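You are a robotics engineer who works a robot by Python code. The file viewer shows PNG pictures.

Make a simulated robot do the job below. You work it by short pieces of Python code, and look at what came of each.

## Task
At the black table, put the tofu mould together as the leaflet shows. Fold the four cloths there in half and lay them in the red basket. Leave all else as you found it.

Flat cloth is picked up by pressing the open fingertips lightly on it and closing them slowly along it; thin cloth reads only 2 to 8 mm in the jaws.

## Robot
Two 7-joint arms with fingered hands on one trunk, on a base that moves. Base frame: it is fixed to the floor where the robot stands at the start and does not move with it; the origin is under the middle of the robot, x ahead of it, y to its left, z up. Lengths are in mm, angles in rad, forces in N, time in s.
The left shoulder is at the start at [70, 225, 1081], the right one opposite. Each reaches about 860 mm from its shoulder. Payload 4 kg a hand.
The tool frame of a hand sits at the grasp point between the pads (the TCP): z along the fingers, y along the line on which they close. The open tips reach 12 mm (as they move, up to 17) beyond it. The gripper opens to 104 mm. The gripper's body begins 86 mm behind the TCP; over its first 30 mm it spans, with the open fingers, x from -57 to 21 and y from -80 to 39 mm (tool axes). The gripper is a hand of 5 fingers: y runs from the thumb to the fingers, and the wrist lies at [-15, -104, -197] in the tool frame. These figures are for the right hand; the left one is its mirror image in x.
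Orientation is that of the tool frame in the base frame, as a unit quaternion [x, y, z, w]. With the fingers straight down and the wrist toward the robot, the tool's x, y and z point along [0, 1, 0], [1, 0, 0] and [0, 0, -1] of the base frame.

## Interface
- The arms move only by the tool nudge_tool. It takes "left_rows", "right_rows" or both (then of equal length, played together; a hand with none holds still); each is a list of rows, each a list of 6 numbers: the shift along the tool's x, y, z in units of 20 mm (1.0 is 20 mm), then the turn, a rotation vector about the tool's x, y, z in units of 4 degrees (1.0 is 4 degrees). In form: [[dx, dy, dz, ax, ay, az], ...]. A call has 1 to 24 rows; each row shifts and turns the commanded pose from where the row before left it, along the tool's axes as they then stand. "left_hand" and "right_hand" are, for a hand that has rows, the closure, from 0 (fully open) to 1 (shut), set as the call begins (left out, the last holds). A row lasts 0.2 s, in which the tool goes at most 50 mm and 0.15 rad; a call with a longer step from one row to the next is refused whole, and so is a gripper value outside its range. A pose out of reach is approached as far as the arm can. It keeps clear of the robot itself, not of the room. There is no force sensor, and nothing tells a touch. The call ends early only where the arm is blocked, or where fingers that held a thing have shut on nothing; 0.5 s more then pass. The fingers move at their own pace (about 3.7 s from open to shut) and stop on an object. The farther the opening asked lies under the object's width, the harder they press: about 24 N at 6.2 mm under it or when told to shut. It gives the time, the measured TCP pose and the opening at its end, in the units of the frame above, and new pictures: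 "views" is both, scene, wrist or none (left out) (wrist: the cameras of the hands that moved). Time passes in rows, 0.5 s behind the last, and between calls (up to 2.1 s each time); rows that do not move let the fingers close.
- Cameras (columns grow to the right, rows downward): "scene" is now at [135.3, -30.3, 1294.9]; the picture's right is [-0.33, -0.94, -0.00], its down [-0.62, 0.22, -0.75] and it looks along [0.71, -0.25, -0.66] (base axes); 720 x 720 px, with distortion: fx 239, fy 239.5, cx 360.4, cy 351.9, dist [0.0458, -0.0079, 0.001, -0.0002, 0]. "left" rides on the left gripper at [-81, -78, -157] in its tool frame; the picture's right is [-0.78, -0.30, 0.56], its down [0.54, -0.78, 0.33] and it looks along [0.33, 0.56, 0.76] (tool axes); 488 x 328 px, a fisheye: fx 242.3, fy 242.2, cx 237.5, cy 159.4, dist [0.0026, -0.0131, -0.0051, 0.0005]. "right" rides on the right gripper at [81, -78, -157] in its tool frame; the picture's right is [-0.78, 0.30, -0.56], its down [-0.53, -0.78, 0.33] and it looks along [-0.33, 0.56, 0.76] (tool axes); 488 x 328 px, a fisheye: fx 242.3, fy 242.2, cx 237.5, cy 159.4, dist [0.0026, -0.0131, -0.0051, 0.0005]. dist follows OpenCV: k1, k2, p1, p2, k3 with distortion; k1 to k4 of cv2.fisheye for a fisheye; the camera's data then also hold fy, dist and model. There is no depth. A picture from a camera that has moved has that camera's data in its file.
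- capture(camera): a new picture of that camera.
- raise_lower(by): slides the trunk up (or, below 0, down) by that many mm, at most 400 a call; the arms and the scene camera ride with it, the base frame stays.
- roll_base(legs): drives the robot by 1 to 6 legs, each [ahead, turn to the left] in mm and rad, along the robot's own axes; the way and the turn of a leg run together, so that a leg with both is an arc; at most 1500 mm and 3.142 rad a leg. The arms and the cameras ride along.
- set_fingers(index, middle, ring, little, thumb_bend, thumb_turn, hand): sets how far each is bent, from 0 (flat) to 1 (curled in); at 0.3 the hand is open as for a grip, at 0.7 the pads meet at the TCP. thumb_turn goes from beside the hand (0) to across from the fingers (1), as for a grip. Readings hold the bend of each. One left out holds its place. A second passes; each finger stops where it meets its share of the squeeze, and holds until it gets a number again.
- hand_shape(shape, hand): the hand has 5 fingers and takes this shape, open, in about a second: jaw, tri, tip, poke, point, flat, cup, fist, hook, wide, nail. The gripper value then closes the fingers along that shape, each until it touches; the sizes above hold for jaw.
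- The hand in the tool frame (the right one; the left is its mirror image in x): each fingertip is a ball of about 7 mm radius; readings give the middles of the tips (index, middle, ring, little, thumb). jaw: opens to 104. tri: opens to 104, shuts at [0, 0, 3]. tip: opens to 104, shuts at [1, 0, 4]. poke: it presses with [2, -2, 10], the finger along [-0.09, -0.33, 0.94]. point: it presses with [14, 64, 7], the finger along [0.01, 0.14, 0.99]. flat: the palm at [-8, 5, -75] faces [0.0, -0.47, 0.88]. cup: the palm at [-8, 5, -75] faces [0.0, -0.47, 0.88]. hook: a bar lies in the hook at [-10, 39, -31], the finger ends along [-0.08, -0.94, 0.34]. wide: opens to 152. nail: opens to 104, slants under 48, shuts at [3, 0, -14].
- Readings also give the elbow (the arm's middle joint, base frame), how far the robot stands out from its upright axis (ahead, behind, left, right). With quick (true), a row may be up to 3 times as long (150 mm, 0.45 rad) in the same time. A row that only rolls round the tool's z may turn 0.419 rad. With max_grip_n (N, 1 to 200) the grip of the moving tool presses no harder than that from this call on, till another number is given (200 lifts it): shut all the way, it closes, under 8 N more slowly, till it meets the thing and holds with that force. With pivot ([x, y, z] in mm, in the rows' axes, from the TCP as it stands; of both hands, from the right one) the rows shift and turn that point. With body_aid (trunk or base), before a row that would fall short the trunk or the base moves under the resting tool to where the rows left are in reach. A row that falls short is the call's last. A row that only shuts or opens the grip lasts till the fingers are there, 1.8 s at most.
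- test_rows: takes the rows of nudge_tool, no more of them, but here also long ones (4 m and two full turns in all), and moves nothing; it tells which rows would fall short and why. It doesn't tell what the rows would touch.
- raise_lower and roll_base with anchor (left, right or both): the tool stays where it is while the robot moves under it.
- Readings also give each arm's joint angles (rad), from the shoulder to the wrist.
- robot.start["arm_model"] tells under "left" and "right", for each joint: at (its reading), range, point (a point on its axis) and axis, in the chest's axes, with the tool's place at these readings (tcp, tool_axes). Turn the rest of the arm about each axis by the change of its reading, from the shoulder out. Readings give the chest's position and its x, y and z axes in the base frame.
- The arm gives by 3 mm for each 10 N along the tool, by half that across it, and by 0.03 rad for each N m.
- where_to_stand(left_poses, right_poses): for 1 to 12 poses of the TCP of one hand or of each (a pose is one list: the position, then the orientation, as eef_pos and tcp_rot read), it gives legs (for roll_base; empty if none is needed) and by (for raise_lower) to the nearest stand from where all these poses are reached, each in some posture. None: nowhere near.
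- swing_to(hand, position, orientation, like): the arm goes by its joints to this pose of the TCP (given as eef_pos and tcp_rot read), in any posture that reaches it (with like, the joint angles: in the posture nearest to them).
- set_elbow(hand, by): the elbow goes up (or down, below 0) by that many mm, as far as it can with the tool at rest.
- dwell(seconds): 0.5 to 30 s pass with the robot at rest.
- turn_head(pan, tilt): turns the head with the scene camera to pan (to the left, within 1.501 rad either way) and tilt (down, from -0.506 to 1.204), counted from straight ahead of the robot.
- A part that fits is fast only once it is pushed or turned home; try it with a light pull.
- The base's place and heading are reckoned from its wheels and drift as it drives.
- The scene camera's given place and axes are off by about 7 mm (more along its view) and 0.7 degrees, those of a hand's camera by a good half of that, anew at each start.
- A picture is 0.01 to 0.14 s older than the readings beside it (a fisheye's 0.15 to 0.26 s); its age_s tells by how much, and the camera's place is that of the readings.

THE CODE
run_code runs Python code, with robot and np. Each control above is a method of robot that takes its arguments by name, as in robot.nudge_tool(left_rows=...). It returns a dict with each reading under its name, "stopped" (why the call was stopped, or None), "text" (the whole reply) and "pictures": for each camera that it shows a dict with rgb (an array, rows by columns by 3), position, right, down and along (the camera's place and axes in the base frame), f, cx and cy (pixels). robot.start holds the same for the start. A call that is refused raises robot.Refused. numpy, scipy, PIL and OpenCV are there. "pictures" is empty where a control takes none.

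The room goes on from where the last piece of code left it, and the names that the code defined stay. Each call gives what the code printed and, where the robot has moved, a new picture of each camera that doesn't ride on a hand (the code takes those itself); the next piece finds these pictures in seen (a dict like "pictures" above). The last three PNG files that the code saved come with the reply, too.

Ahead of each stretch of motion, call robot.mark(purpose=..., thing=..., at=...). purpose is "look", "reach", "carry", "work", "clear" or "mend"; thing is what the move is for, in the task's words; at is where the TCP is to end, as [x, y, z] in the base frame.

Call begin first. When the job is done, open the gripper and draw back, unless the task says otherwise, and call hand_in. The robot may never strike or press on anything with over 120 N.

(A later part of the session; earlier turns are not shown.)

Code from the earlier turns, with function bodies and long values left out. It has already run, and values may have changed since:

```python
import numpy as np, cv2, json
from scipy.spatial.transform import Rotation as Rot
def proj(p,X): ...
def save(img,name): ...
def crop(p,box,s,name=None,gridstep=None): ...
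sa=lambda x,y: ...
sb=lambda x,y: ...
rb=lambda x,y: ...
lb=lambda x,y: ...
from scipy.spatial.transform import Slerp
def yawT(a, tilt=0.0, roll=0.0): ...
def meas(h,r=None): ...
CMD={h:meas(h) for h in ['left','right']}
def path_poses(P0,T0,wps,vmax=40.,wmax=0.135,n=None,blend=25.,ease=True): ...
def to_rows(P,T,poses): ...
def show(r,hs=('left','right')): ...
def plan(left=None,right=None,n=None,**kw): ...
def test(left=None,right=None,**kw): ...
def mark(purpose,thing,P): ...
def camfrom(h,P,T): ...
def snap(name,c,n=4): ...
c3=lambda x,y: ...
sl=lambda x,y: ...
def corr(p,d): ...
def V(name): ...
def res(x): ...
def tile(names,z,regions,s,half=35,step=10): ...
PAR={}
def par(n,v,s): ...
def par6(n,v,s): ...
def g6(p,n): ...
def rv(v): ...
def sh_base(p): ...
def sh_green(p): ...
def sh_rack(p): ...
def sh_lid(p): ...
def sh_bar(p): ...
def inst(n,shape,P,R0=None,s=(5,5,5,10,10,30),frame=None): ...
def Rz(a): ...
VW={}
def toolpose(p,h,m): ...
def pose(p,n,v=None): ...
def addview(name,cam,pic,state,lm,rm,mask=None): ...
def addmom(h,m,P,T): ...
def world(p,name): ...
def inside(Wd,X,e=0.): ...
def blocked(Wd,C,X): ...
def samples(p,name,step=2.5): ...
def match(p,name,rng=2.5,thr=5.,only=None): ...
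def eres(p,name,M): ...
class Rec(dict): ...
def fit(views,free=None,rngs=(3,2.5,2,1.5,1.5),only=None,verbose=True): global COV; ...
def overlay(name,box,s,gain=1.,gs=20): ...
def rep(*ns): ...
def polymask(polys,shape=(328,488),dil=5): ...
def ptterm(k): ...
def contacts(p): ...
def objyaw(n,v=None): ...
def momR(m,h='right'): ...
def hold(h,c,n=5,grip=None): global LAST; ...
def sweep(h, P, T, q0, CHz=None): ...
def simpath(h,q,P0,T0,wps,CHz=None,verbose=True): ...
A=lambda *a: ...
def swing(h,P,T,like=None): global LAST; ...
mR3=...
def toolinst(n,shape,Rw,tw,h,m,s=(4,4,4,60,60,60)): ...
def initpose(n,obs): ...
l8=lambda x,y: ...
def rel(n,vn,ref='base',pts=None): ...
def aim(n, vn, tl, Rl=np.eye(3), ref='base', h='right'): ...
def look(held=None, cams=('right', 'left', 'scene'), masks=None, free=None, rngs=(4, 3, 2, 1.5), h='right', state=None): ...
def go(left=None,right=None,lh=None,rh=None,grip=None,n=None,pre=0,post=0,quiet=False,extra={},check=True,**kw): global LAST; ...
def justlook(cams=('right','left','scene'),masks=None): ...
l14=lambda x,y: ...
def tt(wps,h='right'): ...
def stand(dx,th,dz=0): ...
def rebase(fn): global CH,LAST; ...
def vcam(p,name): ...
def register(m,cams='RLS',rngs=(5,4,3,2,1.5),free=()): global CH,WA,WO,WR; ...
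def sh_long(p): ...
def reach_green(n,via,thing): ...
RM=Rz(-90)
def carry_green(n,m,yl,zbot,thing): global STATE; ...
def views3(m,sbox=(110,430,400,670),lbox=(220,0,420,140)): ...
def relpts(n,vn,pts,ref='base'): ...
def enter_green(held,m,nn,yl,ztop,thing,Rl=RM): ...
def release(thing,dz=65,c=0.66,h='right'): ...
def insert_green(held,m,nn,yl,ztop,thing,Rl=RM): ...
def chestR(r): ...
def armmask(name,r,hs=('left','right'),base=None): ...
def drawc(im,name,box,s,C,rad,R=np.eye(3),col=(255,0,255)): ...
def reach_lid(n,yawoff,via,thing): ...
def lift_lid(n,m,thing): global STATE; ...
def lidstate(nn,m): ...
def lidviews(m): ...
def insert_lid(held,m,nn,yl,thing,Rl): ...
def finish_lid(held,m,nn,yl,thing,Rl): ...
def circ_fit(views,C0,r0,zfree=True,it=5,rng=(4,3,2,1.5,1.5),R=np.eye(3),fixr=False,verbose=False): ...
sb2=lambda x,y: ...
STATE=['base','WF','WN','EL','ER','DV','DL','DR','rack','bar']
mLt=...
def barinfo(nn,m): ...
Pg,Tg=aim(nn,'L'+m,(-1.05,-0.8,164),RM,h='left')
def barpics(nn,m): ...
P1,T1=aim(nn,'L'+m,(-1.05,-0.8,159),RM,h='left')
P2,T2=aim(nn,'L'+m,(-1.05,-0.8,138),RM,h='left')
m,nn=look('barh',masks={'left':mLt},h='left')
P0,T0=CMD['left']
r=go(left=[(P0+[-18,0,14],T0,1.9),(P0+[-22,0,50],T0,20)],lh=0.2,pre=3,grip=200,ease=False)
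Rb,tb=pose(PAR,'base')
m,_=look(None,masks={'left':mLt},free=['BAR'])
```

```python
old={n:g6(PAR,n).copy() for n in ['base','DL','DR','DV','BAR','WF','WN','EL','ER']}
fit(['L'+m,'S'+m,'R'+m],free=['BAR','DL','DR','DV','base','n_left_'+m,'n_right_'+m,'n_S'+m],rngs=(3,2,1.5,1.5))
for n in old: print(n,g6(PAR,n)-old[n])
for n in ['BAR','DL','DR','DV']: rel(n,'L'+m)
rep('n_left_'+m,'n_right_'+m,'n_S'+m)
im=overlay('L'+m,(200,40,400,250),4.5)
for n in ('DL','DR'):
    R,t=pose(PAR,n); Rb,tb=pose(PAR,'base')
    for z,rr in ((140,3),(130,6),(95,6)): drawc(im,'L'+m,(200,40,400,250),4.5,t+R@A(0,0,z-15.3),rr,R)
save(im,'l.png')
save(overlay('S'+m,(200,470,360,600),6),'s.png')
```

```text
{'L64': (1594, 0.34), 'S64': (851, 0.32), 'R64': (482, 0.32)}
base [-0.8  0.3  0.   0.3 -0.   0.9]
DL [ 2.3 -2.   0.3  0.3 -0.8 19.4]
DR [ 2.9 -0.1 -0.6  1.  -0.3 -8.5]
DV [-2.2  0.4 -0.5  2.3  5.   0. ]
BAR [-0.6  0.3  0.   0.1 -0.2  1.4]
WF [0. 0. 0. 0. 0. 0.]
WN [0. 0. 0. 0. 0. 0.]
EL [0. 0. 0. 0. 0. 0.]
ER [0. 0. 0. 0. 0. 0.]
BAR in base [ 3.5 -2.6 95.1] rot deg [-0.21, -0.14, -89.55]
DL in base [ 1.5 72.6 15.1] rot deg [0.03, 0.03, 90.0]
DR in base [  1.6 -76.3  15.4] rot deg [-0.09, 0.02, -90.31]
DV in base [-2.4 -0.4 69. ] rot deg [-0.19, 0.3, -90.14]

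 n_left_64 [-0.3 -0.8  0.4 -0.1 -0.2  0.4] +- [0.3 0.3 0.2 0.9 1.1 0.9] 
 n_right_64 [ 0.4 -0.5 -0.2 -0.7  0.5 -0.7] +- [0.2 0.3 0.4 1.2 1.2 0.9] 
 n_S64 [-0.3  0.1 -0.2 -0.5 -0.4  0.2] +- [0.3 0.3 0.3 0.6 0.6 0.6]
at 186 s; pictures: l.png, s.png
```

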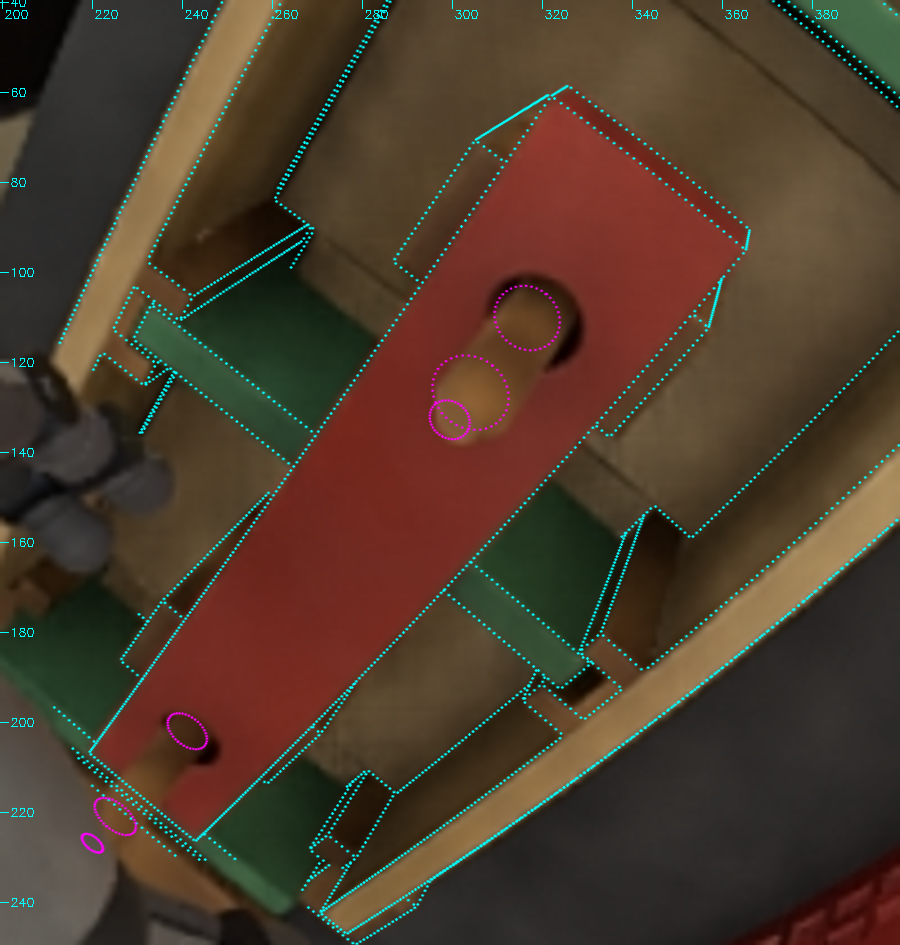

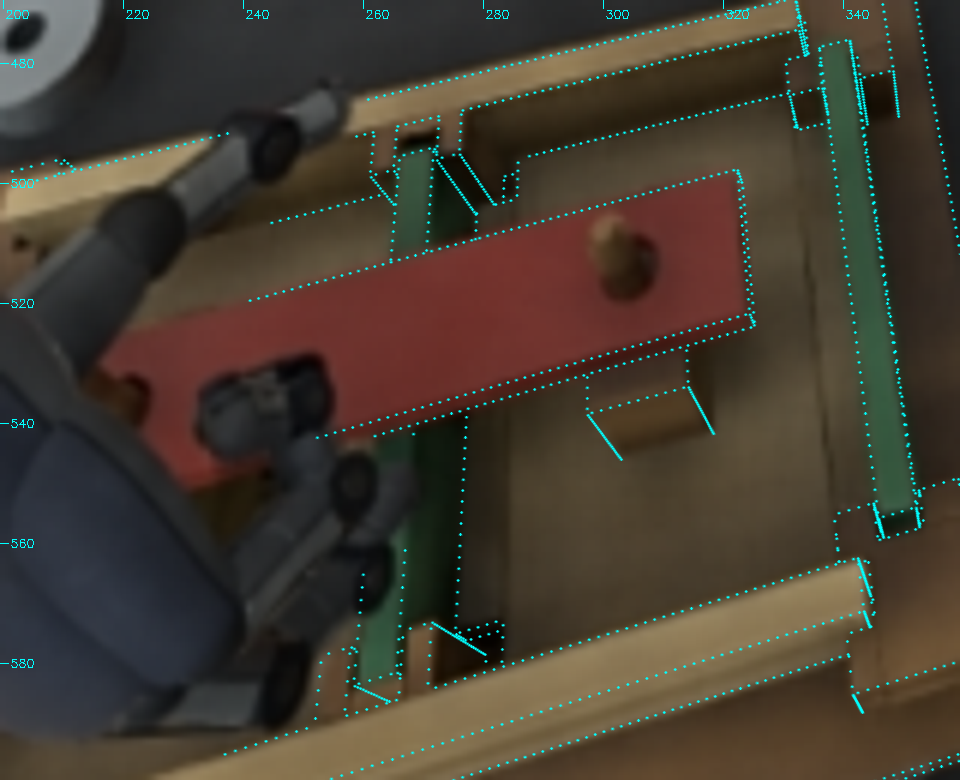

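```python
xr=circ_fit(['R'+m],A(304.8,-84.4,809),28,zfree=False,verbose=True); xl=circ_fit(['S'+m],A(595.2,328.7,809),28,zfree=False,verbose=True,rng=(2,1.5,1))
P0,T0=CMD['left']
Tmid=Slerp([0,1],Rot.from_matrix(np.array([T0,yawT(-160)])))(0.5).as_matrix()
TL=yawT(-105); TR=yawT(165)
wl=[(A(440,152,990),Tmid),(A(520,240,1000),yawT(-145)),(A(595.2,328.7,870),TL),(A(595.2,328.7,797),TL,25)]
wr=[(A(304.8,-84.4,850),TR),(A(304.8,-84.4,797),TR,25)]
tt(wl,'left'); tt(wr,'right')
```

```text
[304.8 -83.9 809.   28.3] res 0.08
[594.7 329.8 809.   28.3] res 0.04
18 every row is in reach
5 every row is in reach
at 186 s; pictures: scene
```

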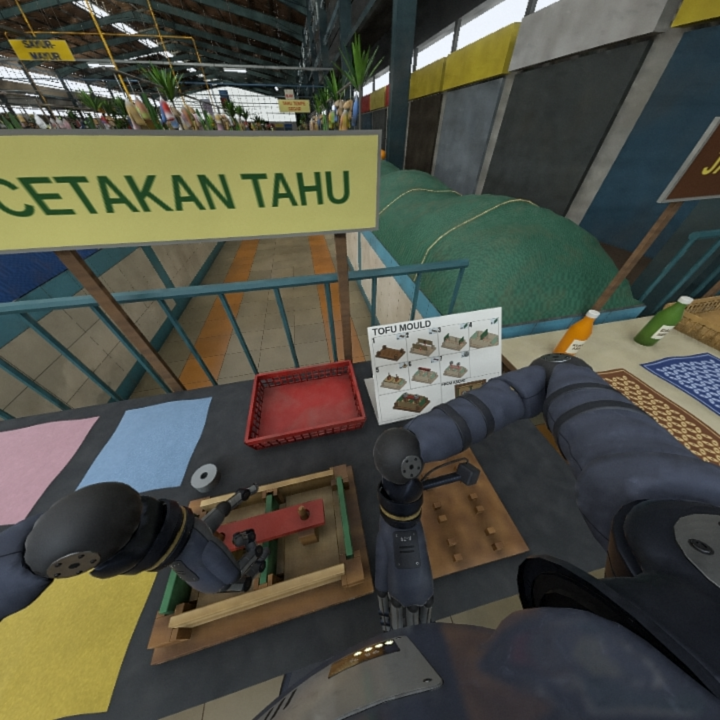

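```python
mark("reach","grey rings",A(595,329,797))
r=robot.hand_shape(shape='tri',hand='right'); LAST=dict(r)
r=go(left=wl,right=wr,rh=0.2,post=1)
print(r['left_fingertips'],r['right_fingertips'])
m=justlook(masks={'left':mLt,'right':mR3})
save(crop(vcam(PAR,'L'+m),(0,0,488,328),2),'l.png'); save(crop(vcam(PAR,'R'+m),(0,0,488,328),2),'r.png')
```

```text
t 191.0 stopped None
left P [596.2 328.8 797.1] err [1.  0.1 0.1] rot err(deg,W) [0.0, 0.0, 0.08] open 82.1 q [0.92, 0.76, -1.2, 1.15, 1.85, -1.37, -1.75] elbow [ 345.  478. 1084.]
right P [305.6 -85.  796.9] err [ 0.8 -0.6 -0.1] rot err(deg,W) [-0.26, -0.01, 0.29] open 83.8 q [0.93, 0.77, -1.82, 2.22, 1.41, -1.15, -1.37] elbow [ 443. -394. 1076.]
[[-8.7, 49.3, 3.8], [8.2, 48.9, 4.0], [25.2, -7.0, -55.5], [37.0, -8.2, -62.1], [0.2, -49.1, 3.1]] [[9.2, 49.1, 4.5], [-9.3, 47.7, 4.2], [-24.9, -7.3, -54.5], [-36.1, -8.0, -61.8], [0.1, -49.8, 2.9]]
at 191 s; pictures: scene, l.png, r.png
```

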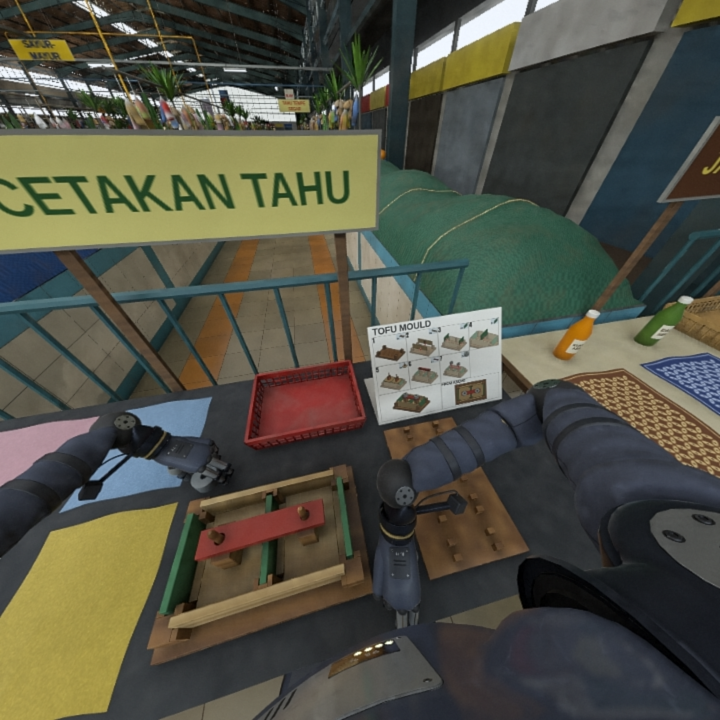

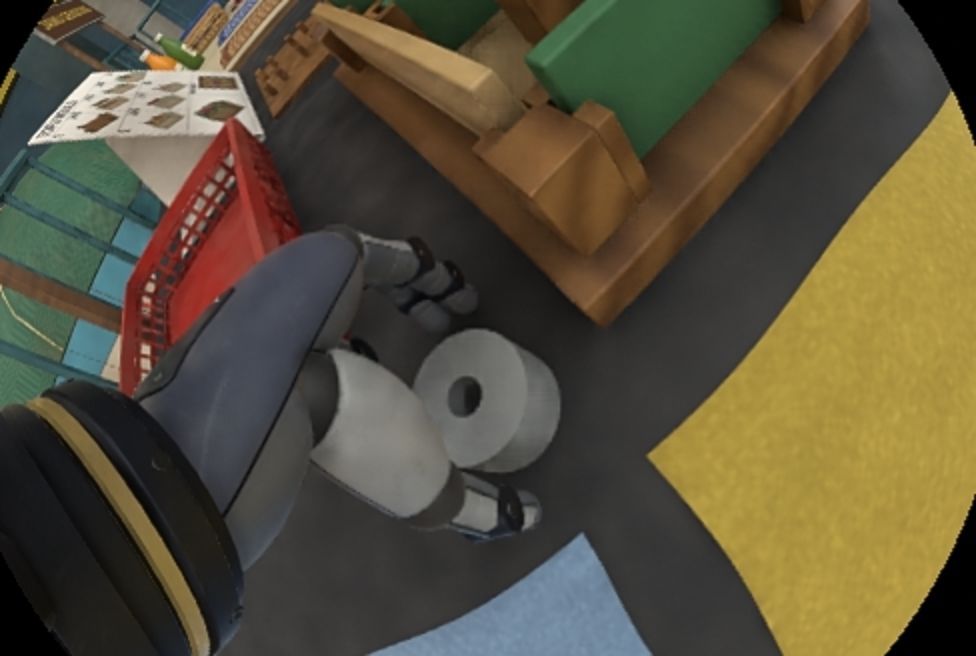

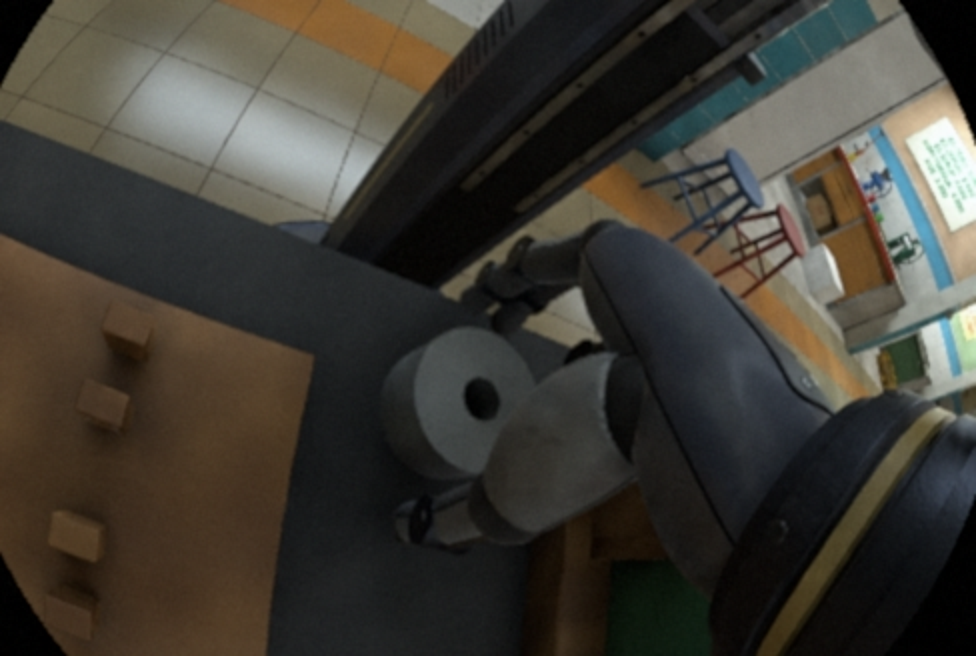

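```python
def ringin(h,m,C0=None,R=np.eye(3)):
    P,T=toolpose(PAR,h,m); v=h[0].upper()+m
    C=P+T@RING[h] if C0 is None else C0
    x=circ_fit([v],C,28.3,fixr=True,R=R,rng=(6,4,3,2,1.5)); y=circ_fit([v],x[:3],8,R=R,zfree=False,rng=(3,2,1.5))
    print(h,'outer',x,'bore',y,'in tool',T.T@(x[:3]-P)); RING[h]=T.T@(x[:3]-P)
    box=(160,110,320,270); im=crop(vcam(PAR,v),box,5); drawc(im,v,box,5,x[:3],28.3,R); drawc(im,v,box,5,x[:3],y[3],R); drawc(im,v,box,5,x[:3]-R[:,2]*29.5,28.3,R,col=(0,255,255)); save(im,h[0]+'.png'); return x[:3]
RING={'left':A(0,0,-12),'right':A(0,0,-12)}
ringin('left',m); ringin('right',m)
fit(['L'+m,'S'+m,'R'+m],free=['BAR','DL','DR','n_left_'+m,'n_right_'+m,'n_S'+m],rngs=(2,1.5))
for n in ['BAR','DL','DR']: rel(n,'L'+m)
r=robot.nudge_tool(left_rows=[[0]*6]*6,right_rows=[[0]*6]*6,left_hand=1.0,right_hand=1.0,max_grip_n=16); LAST=dict(r); show(r)
print(r['left_fingertips'],r['right_fingertips'])
m=justlook(masks={'left':mLt,'right':mR3}); ringin('left',m); ringin('right',m)
```

```text
left outer [595.7 328.3 802.5  28.3] bore [595.8 328.4 802.5   8.4] in tool [-0.4  0.6 -5.4]
right outer [305.6 -84.3 811.   28.3] bore [305.9 -84.9 811.    7.9] in tool [ -0.6   0.1 -14.1]
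{'L65': (787, 0.47), 'S65': (1057, 0.29), 'R65': (153, 0.26)}
BAR in base [ 4.2 -1.5 93.7] rot deg [-0.08, -0.04, -89.54]
DL in base [ 2.7 73.4 13.8] rot deg [0.06, 0.07, 90.5]
DR in base [  1.5 -76.5  15.2] rot deg [-0.01, 0.01, -90.07]
t 194.3 stopped None
left P [596.3 328.8 797.5] err [1.1 0.1 0.5] rot err(deg,W) [0.11, -0.03, 0.08] open 44.9 q [0.92, 0.76, -1.2, 1.16, 1.85, -1.37, -1.75] elbow [ 345.  478. 1084.]
right P [305.4 -85.2 796.9] err [ 0.6 -0.8 -0.1] rot err(deg,W) [-0.26, -0.01, 0.21] open 44.7 q [0.93, 0.77, -1.82, 2.22, 1.41, -1.15, -1.37] elbow [ 442. -394. 1076.]
[[-10.0, 28.1, 4.1], [9.0, 29.2, 4.6], [24.8, -4.2, -66.0], [37.2, -5.0, -69.9], [-0.4, -33.6, 2.6]] [[9.6, 29.3, 4.5], [-8.6, 29.8, 4.3], [-25.4, -5.8, -64.6], [-37.2, -6.1, -70.0], [-0.2, -31.8, 3.1]]
left outer [595.2 329.4 807.2  28.3] bore [595.1 329.5 807.2   8.3] in tool [-1.2 -0.2 -9.7]
right outer [306.6 -85.1 813.4  28.3] bore [306.5 -86.3 813.4   7.7] in tool [ -0.3  -1.1 -16.5]
at 194 s; pictures: scene, l.png, r.png
```

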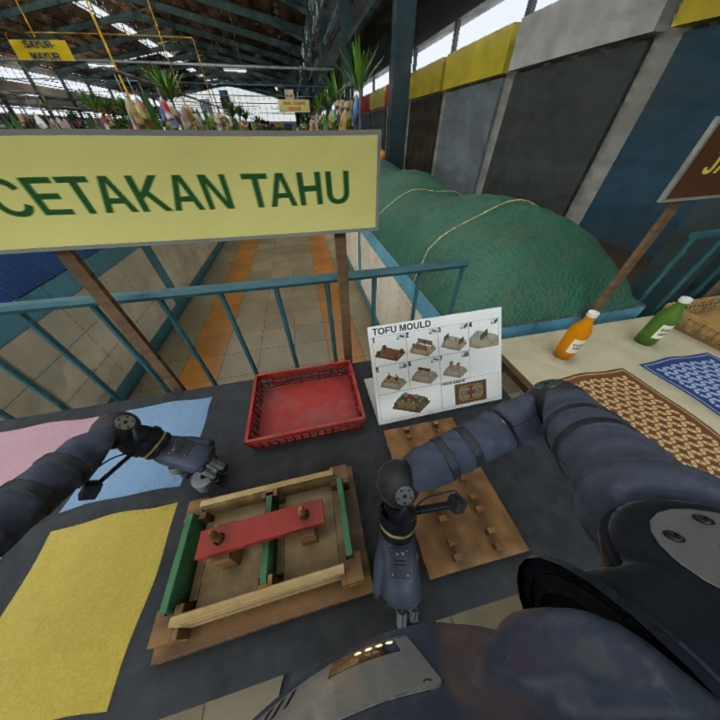

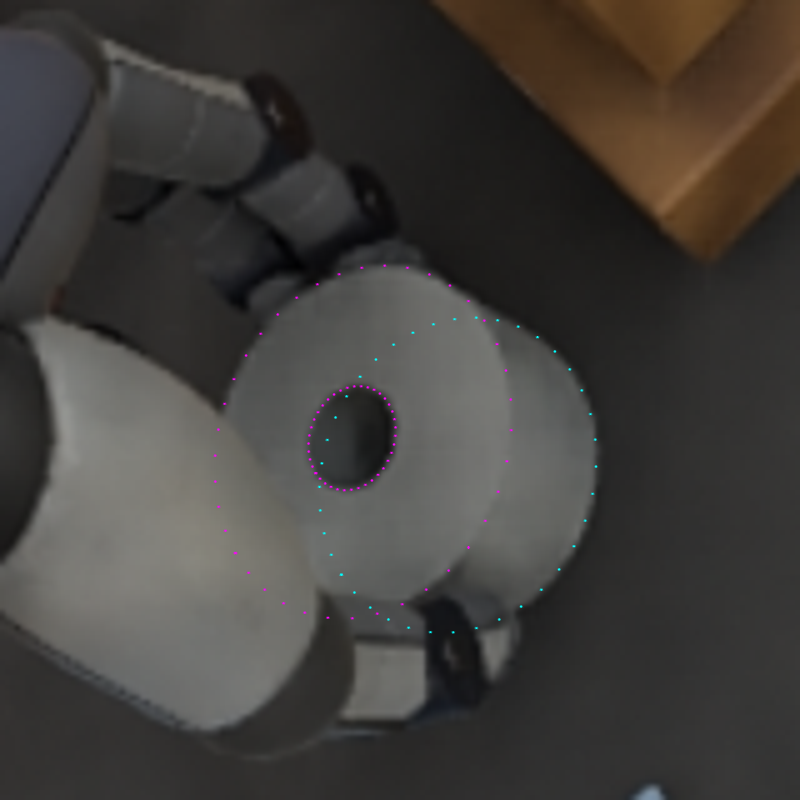

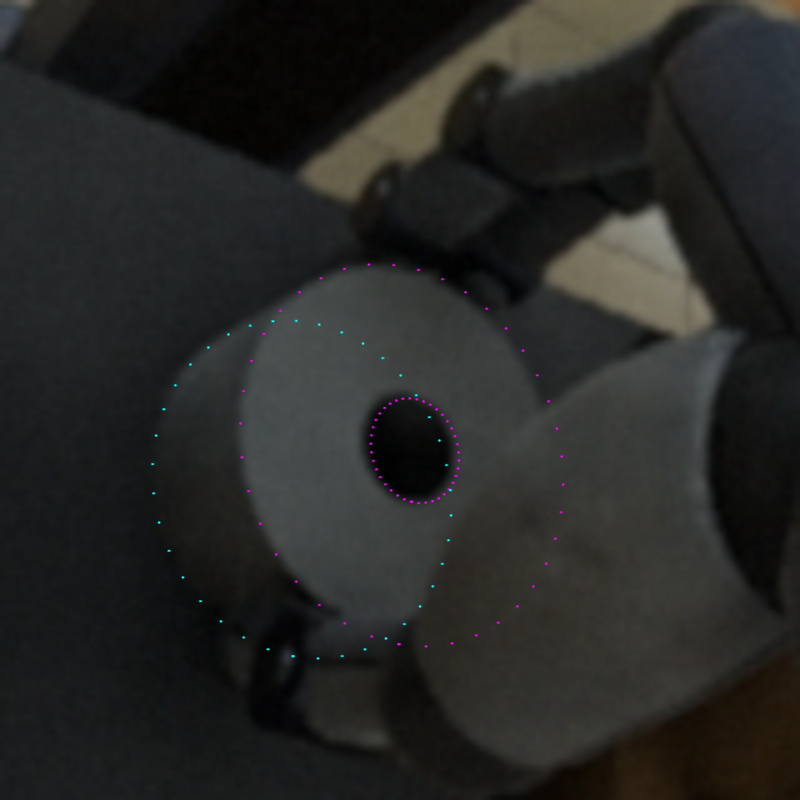

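```python
Rb,tb=pose(PAR,'base'); pinL=Rb@A(2,73,140)+tb; pinR=Rb@A(1.5,-76.4,140)+tb; print(pinL,pinR)
TL2=yawT(-130); Pg=pinL+[0,0,27]-TL2@A(-1,-0.3,0)
mark("carry","grey ring",pinL+[0,0,-28])
wl=[(A(594,329,830),TL,25),(A(560,310,960),yawT(-112)),(A(450,240,985),TL2),(Pg,TL2,20)]
r=go(left=wl,post=2); print(r['left_fingertips'])
m,_=look(None,masks={'left':mLt,'right':mR3},free=['DL','DR','BAR'])
for n in ['BAR','DL','DR']: rel(n,'L'+m)
ringin('left',m)
save(overlay('L'+m,(140,0,460,328),3),'r.png')
save(overlay('S'+m,(140,420,400,680),4),'s.png')
```

```text
[424.9 226.1 942. ] [423.6  76.7 942. ]
t 197.2 stopped None
left P [426.7 225.6 969.5] err [1.2 0.4 0.5] rot err(deg,W) [-0.26, 0.01, 0.05] open 44.4 q [1.04, 1.01, -1.16, 2.12, 1.94, -1.52, -1.34] elbow [ 301.  530. 1141.]
[[-10.0, 28.1, 4.1], [8.7, 28.8, 3.6], [24.8, -4.2, -66.0], [37.2, -5.0, -69.9], [-0.4, -33.9, 3.2]]
{'R67': (159, 0.24), 'L67': (1067, 0.33), 'S67': (997, 0.29)}
BAR in base [ 3.5 -2.5 95.4] rot deg [-0.01, -0.02, -89.48]
DL in base [ 2.5 72.7 15.1] rot deg [0.05, 0.16, 90.34]
DR in base [  1.3 -76.5  15.2] rot deg [-0.0, 0.01, -90.02]
left outer [425.8 225.8 978.   28.3] bore [425.9 225.7 978.    8.3] in tool [-1.2  0.2 -8.4]
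at 197 s; pictures: scene, l.png, r.png, s.png
```

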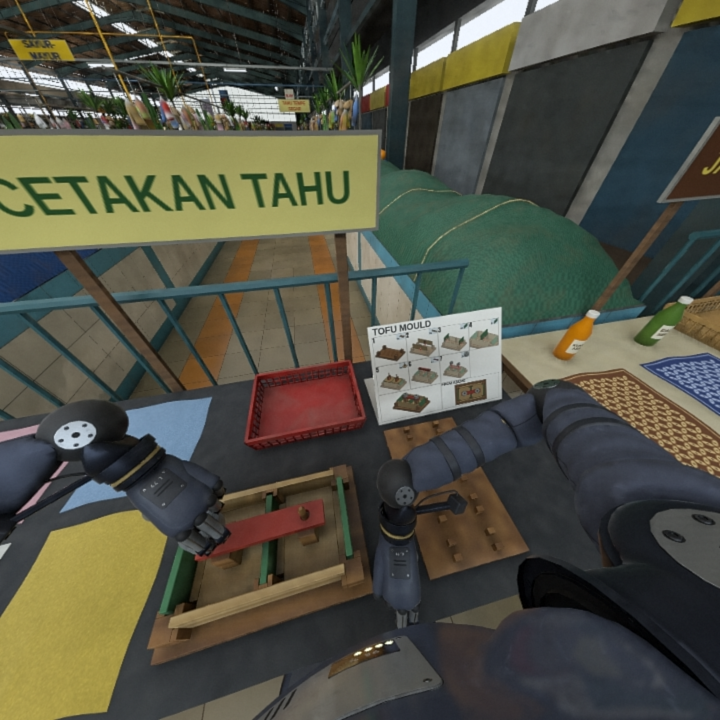

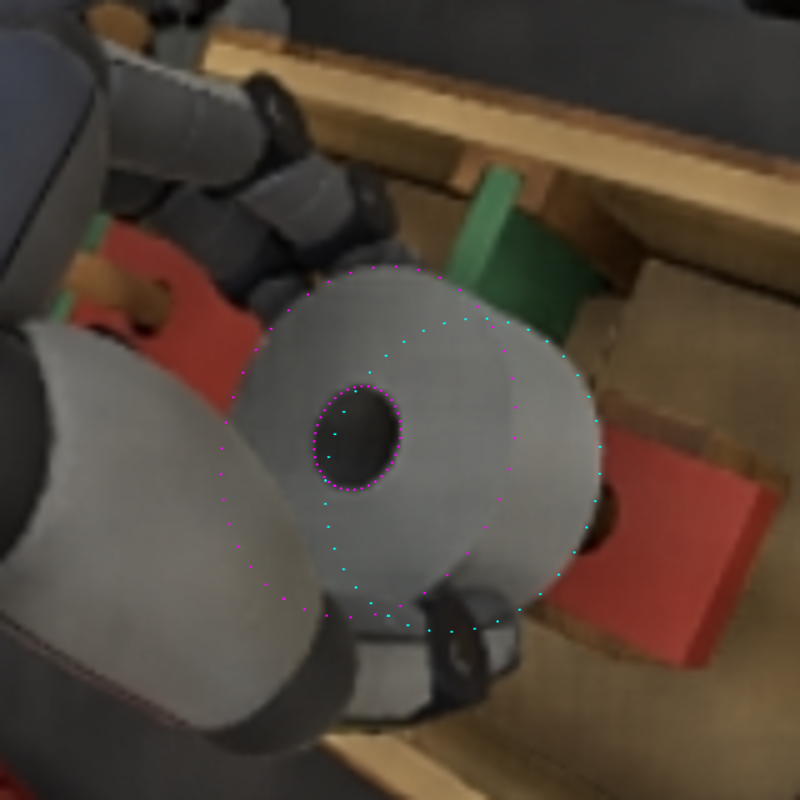

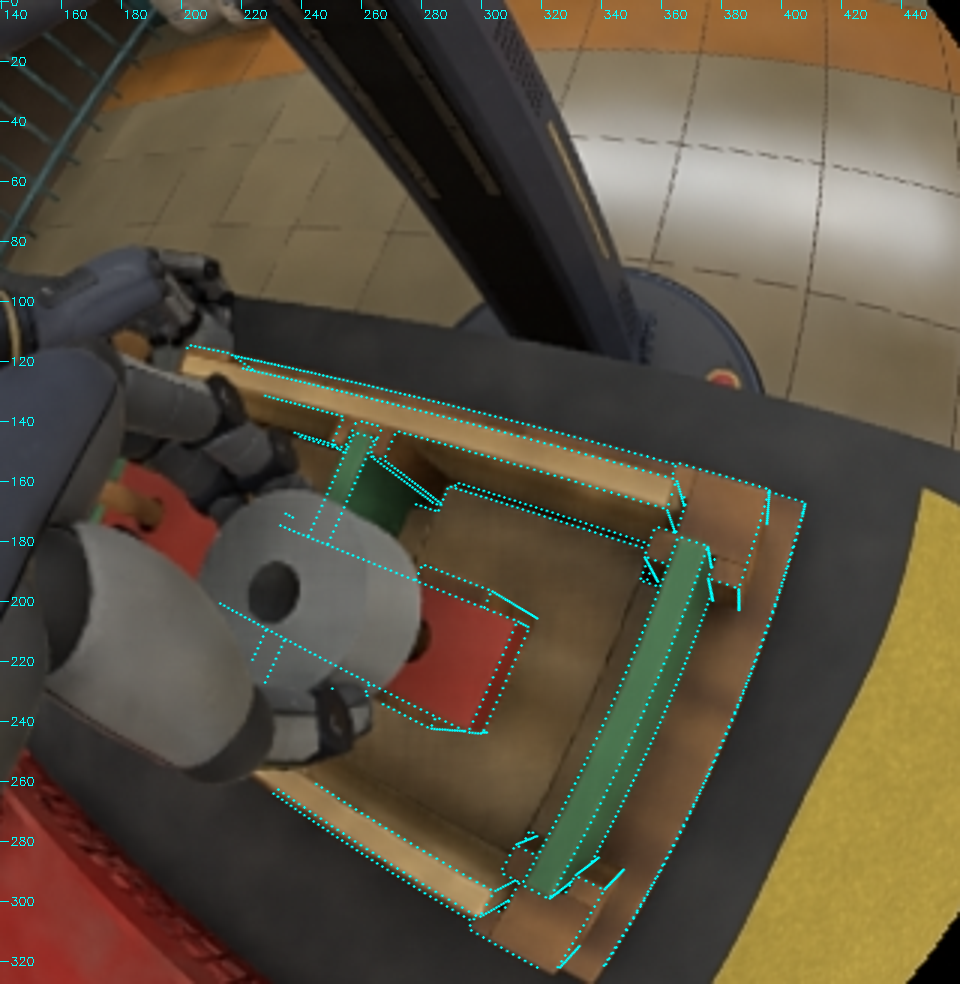

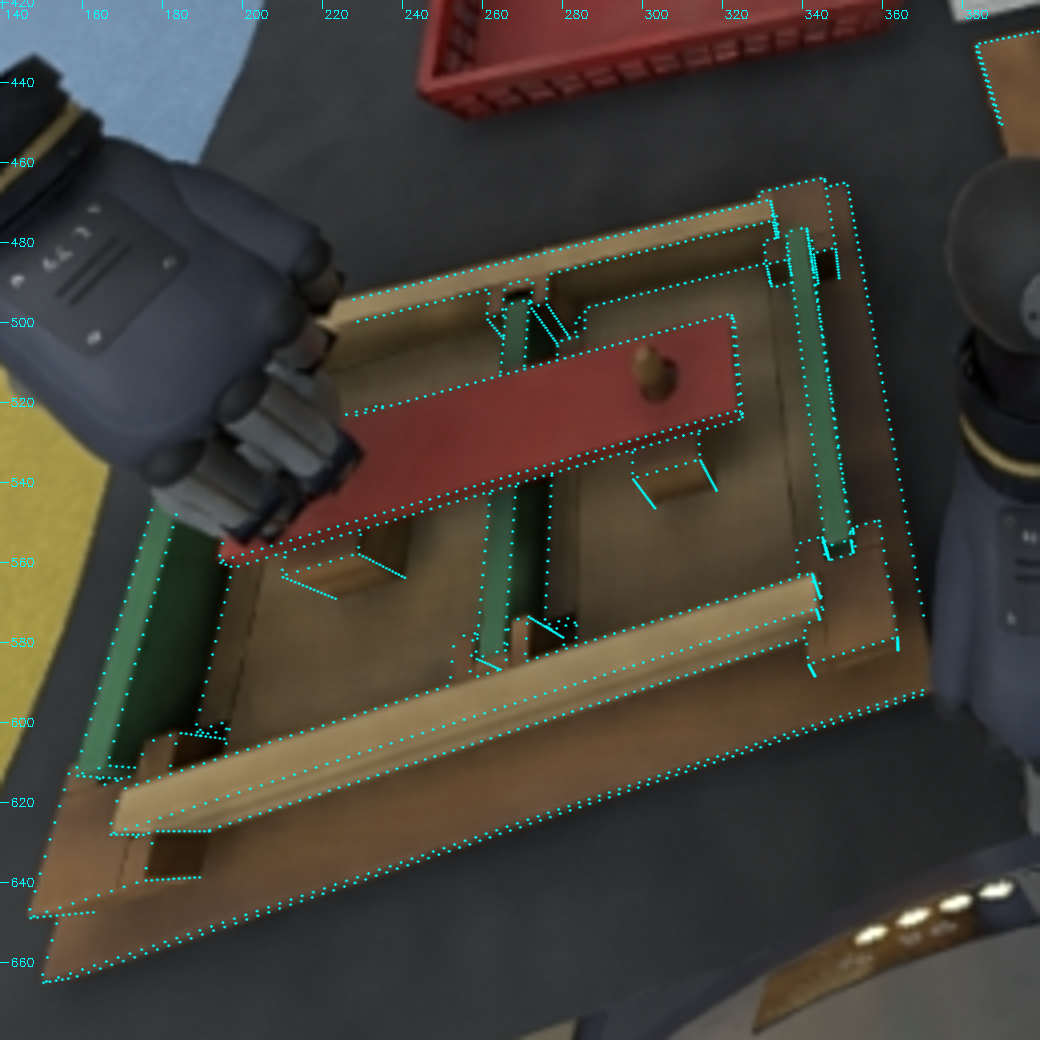

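```python
P0,T0=CMD['left']
r=go(left=[(P0+[-0.5,0,-20],T0,10)])
e=meas('left')[0]-CMD['left'][0]; print(r['left_fingertips'])
m=justlook(masks={'left':mLt,'right':mR3}); C=ringin('left',m)
if e[2]<1.5 and RING['left'][2]>-13:
    r=go(left=[(A(P0[0]-.5,P0[1],916.5),T0,14)],post=1); print(r['left_fingertips'])
    m=justlook(masks={'left':mLt,'right':mR3}); C=ringin('left',m)
```

```text
t 198.3 stopped None
left P [426.1 225.3 949.2] err [1.1 0.1 0.2] rot err(deg,W) [-0.36, 0.06, 0.05] open 44.4 q [1.0, 1.0, -1.18, 2.1, 1.9, -1.49, -1.37] elbow [ 298.  528. 1133.]
[[-10.0, 28.1, 4.1], [8.7, 28.8, 3.6], [24.8, -4.2, -66.0], [37.2, -5.0, -69.9], [-0.4, -33.9, 3.2]]
left outer [425.3 227.1 959.6  28.3] bore [424.9 227.6 959.6   8.3] in tool [ -1.8  -0.8 -10.4]
t 199.4 stopped None
left P [425.5 225.5 917.8] err [0.5 0.3 1.3] rot err(deg,W) [-0.26, 0.01, 0.05] open 44.4 q [0.94, 1.0, -1.2, 2.07, 1.84, -1.45, -1.42] elbow [ 294.  526. 1121.]
[[-10.0, 28.1, 4.1], [8.7, 28.8, 3.6], [24.8, -4.2, -66.0], [37.2, -5.0, -69.9], [-0.4, -33.9, 3.2]]
left outer [424.5 226.3 927.3  28.3] bore [424.4 226.5 927.3   8.4] in tool [-1.3  0.  -9.5]
at 199 s; pictures: scene, l.png
```

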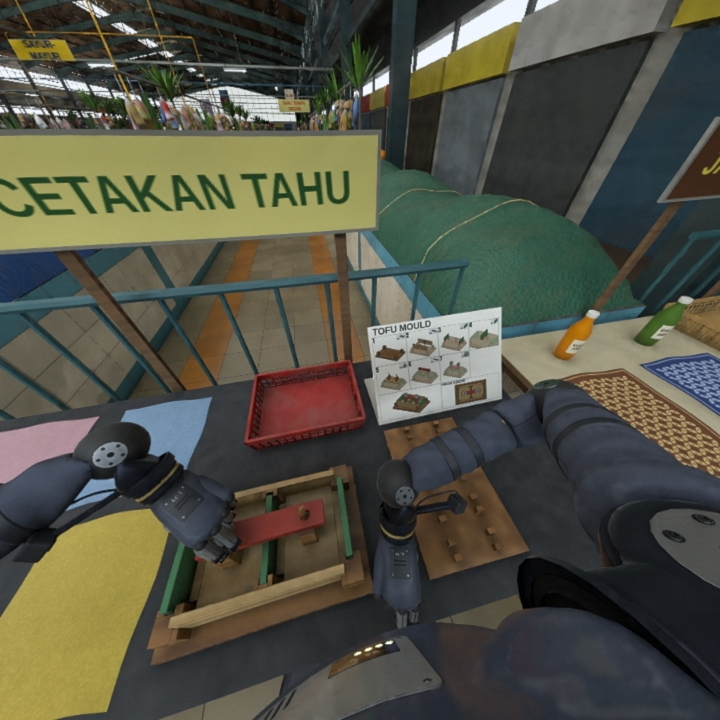

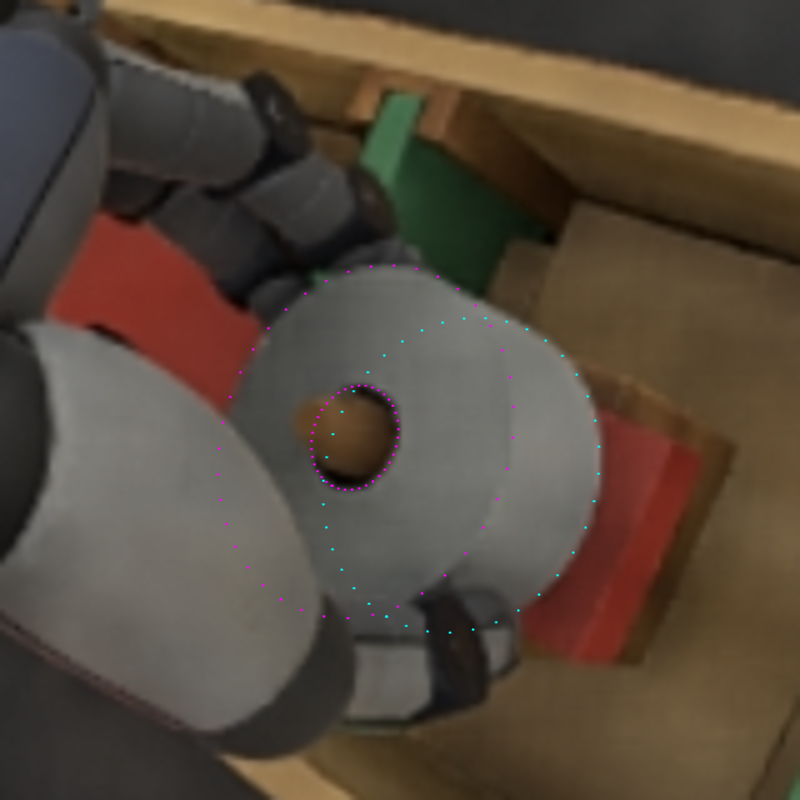

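```python
P0,T0=CMD['left']; mark("clear","grey ring",P0+[0,0,60])
r=go(left=[(P0+[0,0,14],T0,7),(P0+[0,0,55],T0)],lh=0.25,pre=4)
m=justlook(masks={'left':mLt,'right':mR3})
P,T=toolpose(PAR,'right',m); x=circ_fit(['R'+m],A(305.6,-84.6,809.3),8.2,zfree=False,rng=(3,2,1.5)); RING['right']=T.T@(x[:3]-P); print(x,RING['right'])
Rb,tb=pose(PAR,'base'); pinR=Rb@A(1.4,-76.5,140)+tb
TR2=yawT(135); Pg=pinR+[0,0,28]-TR2@A(*RING['right'][:2],0)
wr=[(A(305,-85,830),TR,25),(A(345,-75,930),yawT(155)),(A(405,40,985),TR2),(Pg,TR2,20)]
wl=[(A(440,330,1000),yawT(-115)),(A(450,420,1000),yawT(-100))]
tt(wr,'right'); tt(wl,'left')
mark("carry","grey ring",pinR+[0,0,-28])
r=go(left=wl,right=wr,post=2); print(r['right_fingertips'])
m,_=look(None,masks={'left':mLt,'right':mR3},free=['DL','DR','BAR'])
for n in ['BAR','DL','DR']: rel(n,'L'+m)
ringin('right',m)
save(overlay('L'+m,(140,0,460,328),3),'l.png')
save(overlay('S'+m,(140,420,400,680),4),'s.png')
```

```text
t 202.5 stopped None
left P [425.9 226.  971.7] err [0.9 0.8 0.2] rot err(deg,W) [-0.26, 0.01, 0.05] open 78.9 q [1.02, 1.01, -1.13, 2.12, 1.94, -1.53, -1.33] elbow [ 301.  530. 1139.]
[305.2 -83.4 809.3   8. ] [ -1.4   0.7 -12.4]
11 every row is in reach
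7 every row is in reach
t 205.5 stopped None
left P [450.8 420.9 999.8] err [ 0.8  0.9 -0.2] rot err(deg,W) [-0.22, 0.05, -0.1] open 78.9 q [0.98, 1.46, -1.03, 1.82, 2.15, -1.52, -1.55] elbow [ 177.  571. 1208.]
right P [423.3  75.2 968.9] err [ 0.3  0.1 -1.1] rot err(deg,W) [-0.03, 0.11, 0.09] open 44.4 q [1.28, 0.46, -1.48, 2.05, 1.74, -1.15, -0.74] elbow [ 526. -298. 1146.]
[[9.6, 29.3, 4.5], [-8.3, 29.4, 3.7], [-25.3, -5.3, -65.8], [-37.2, -6.1, -70.0], [1.0, -32.7, 3.8]]
{'R71': (1058, 0.38), 'L71': (1130, 0.2), 'S71': (1035, 0.31)}
BAR in base [ 3.3 -1.7 96.3] rot deg [-0.08, -0.08, -89.6]
DL in base [ 2.4 72.7 14.8] rot deg [0.04, 0.07, 90.14]
DR in base [  2.5 -76.6  15.5] rot deg [-0.12, 0.02, -90.05]
right outer [423.1  73.6 985.9  28.3] bore [423.1  71.9 985.9   7.7] in tool [  0.5  -1.1 -17.5]
at 206 s; pictures: scene, r.png, l.png, s.png
```

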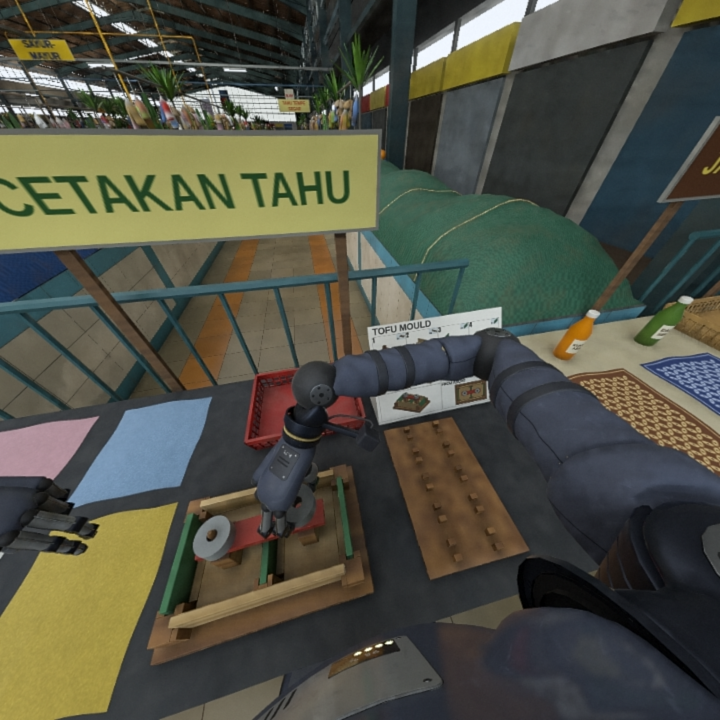

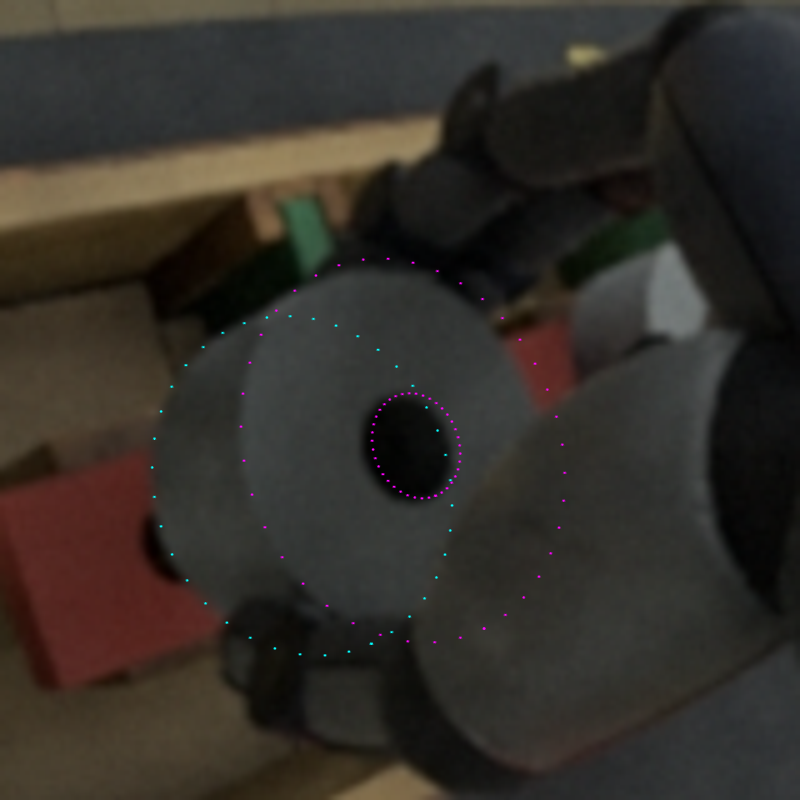

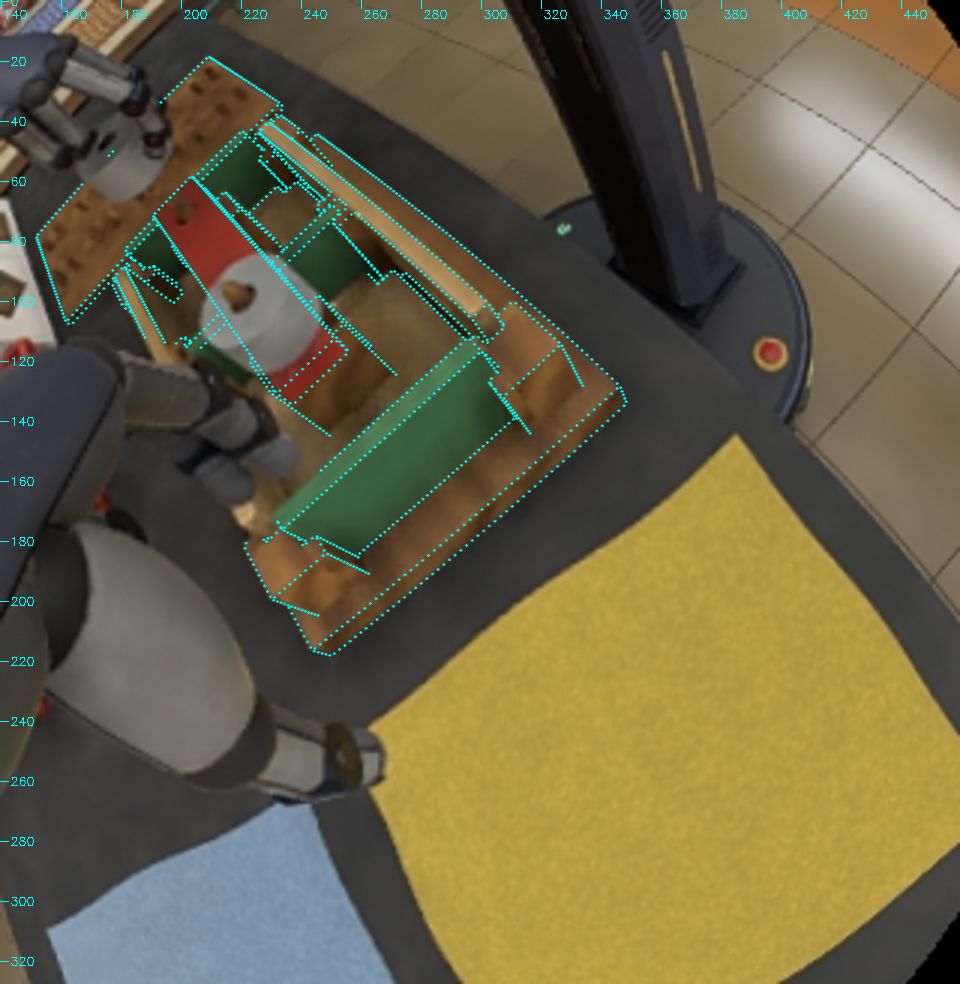

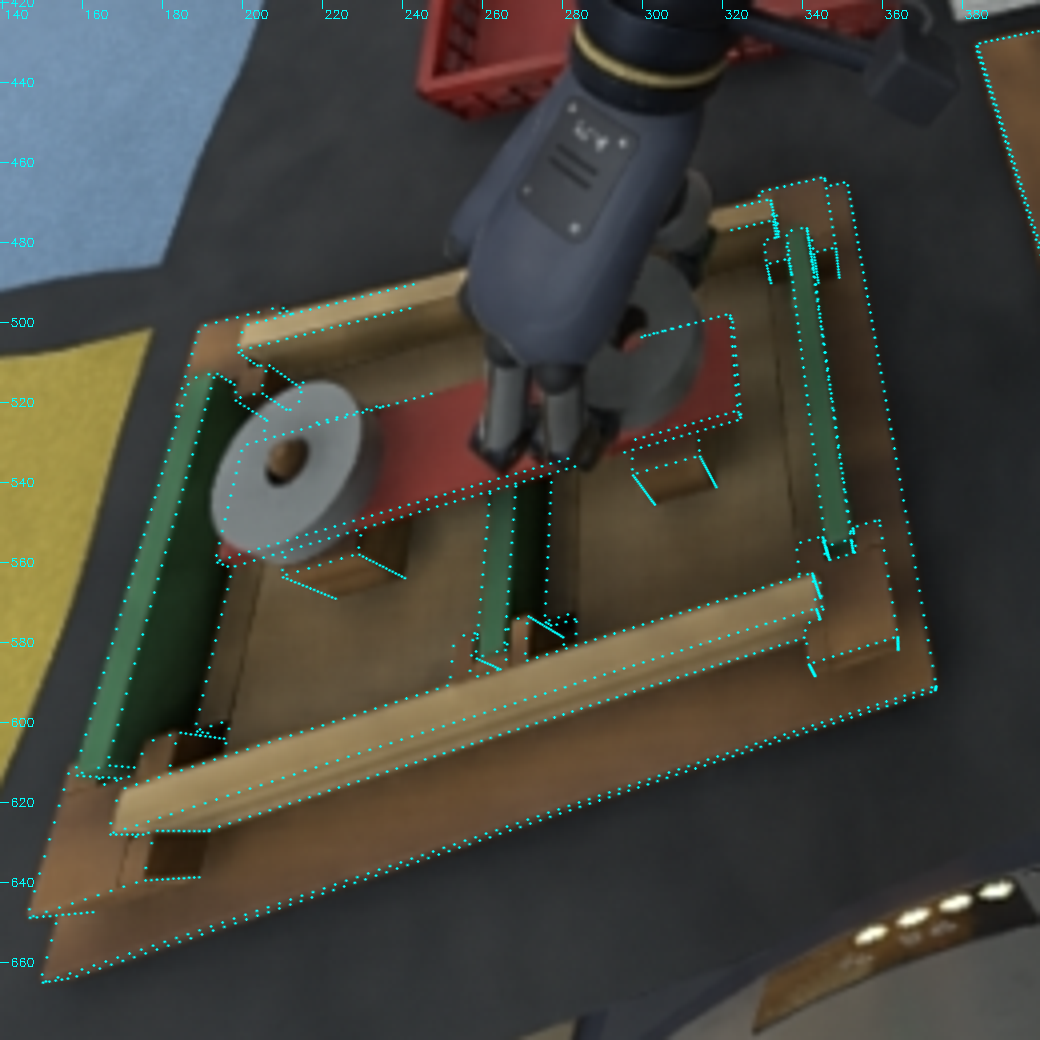

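```python
P,T=toolpose(PAR,'right',m); C=P+T@A(-1.4,0.7,-11)
x=circ_fit(['R'+m],C,8.2,zfree=False,rng=(3,2,1.5)); print('bore R',x)
uvR=proj(vcam(PAR,'R'+m),x[:3])[0]
VW['S'+m]['mask_old']=VW['S'+m]['mask']
box=(270,470,330,540); im=crop(vcam(PAR,'S'+m),box,14,gridstep=5); drawc(im,'S'+m,box,14,x[:3],28.3); drawc(im,'S'+m,box,14,x[:3],8.2); drawc(im,'S'+m,box,14,x[:3]-[0,0,29.5],28.3,col=(0,255,255)); save(im,'s.png')
box=(150,25,220,90); im=crop(vcam(PAR,'L'+m),box,14,gridstep=5); drawc(im,'L'+m,box,14,x[:3],28.3); drawc(im,'L'+m,box,14,x[:3],8.2); drawc(im,'L'+m,box,14,x[:3]-[0,0,29.5],28.3,col=(0,255,255))
Rb,tb=pose(PAR,'base'); pinR=Rb@A(2,-76.5,140)+tb; drawc(im,'L'+m,box,14,pinR,3,col=(0,255,0)); drawc(im,'L'+m,box,14,pinR-[0,0,44],6,col=(0,255,0)); save(im,'l.png'); print(pinR)
box=(160,110,320,270); im=crop(vcam(PAR,'R'+m),box,5); im=np.clip(im*2.,0,255).astype(np.uint8); drawc(im,'R'+m,box,5,x[:3],28.3); drawc(im,'R'+m,box,5,x[:3],8.2); drawc(im,'R'+m,box,5,x[:3]-[0,0,29.5],28.3,col=(0,255,255)); save(im,'r.png')
```

```text
bore R [423.2  76.8 979.4   8.1]
[424.1  76.6 942. ]
at 206 s; pictures: s.png, l.png, r.png
```

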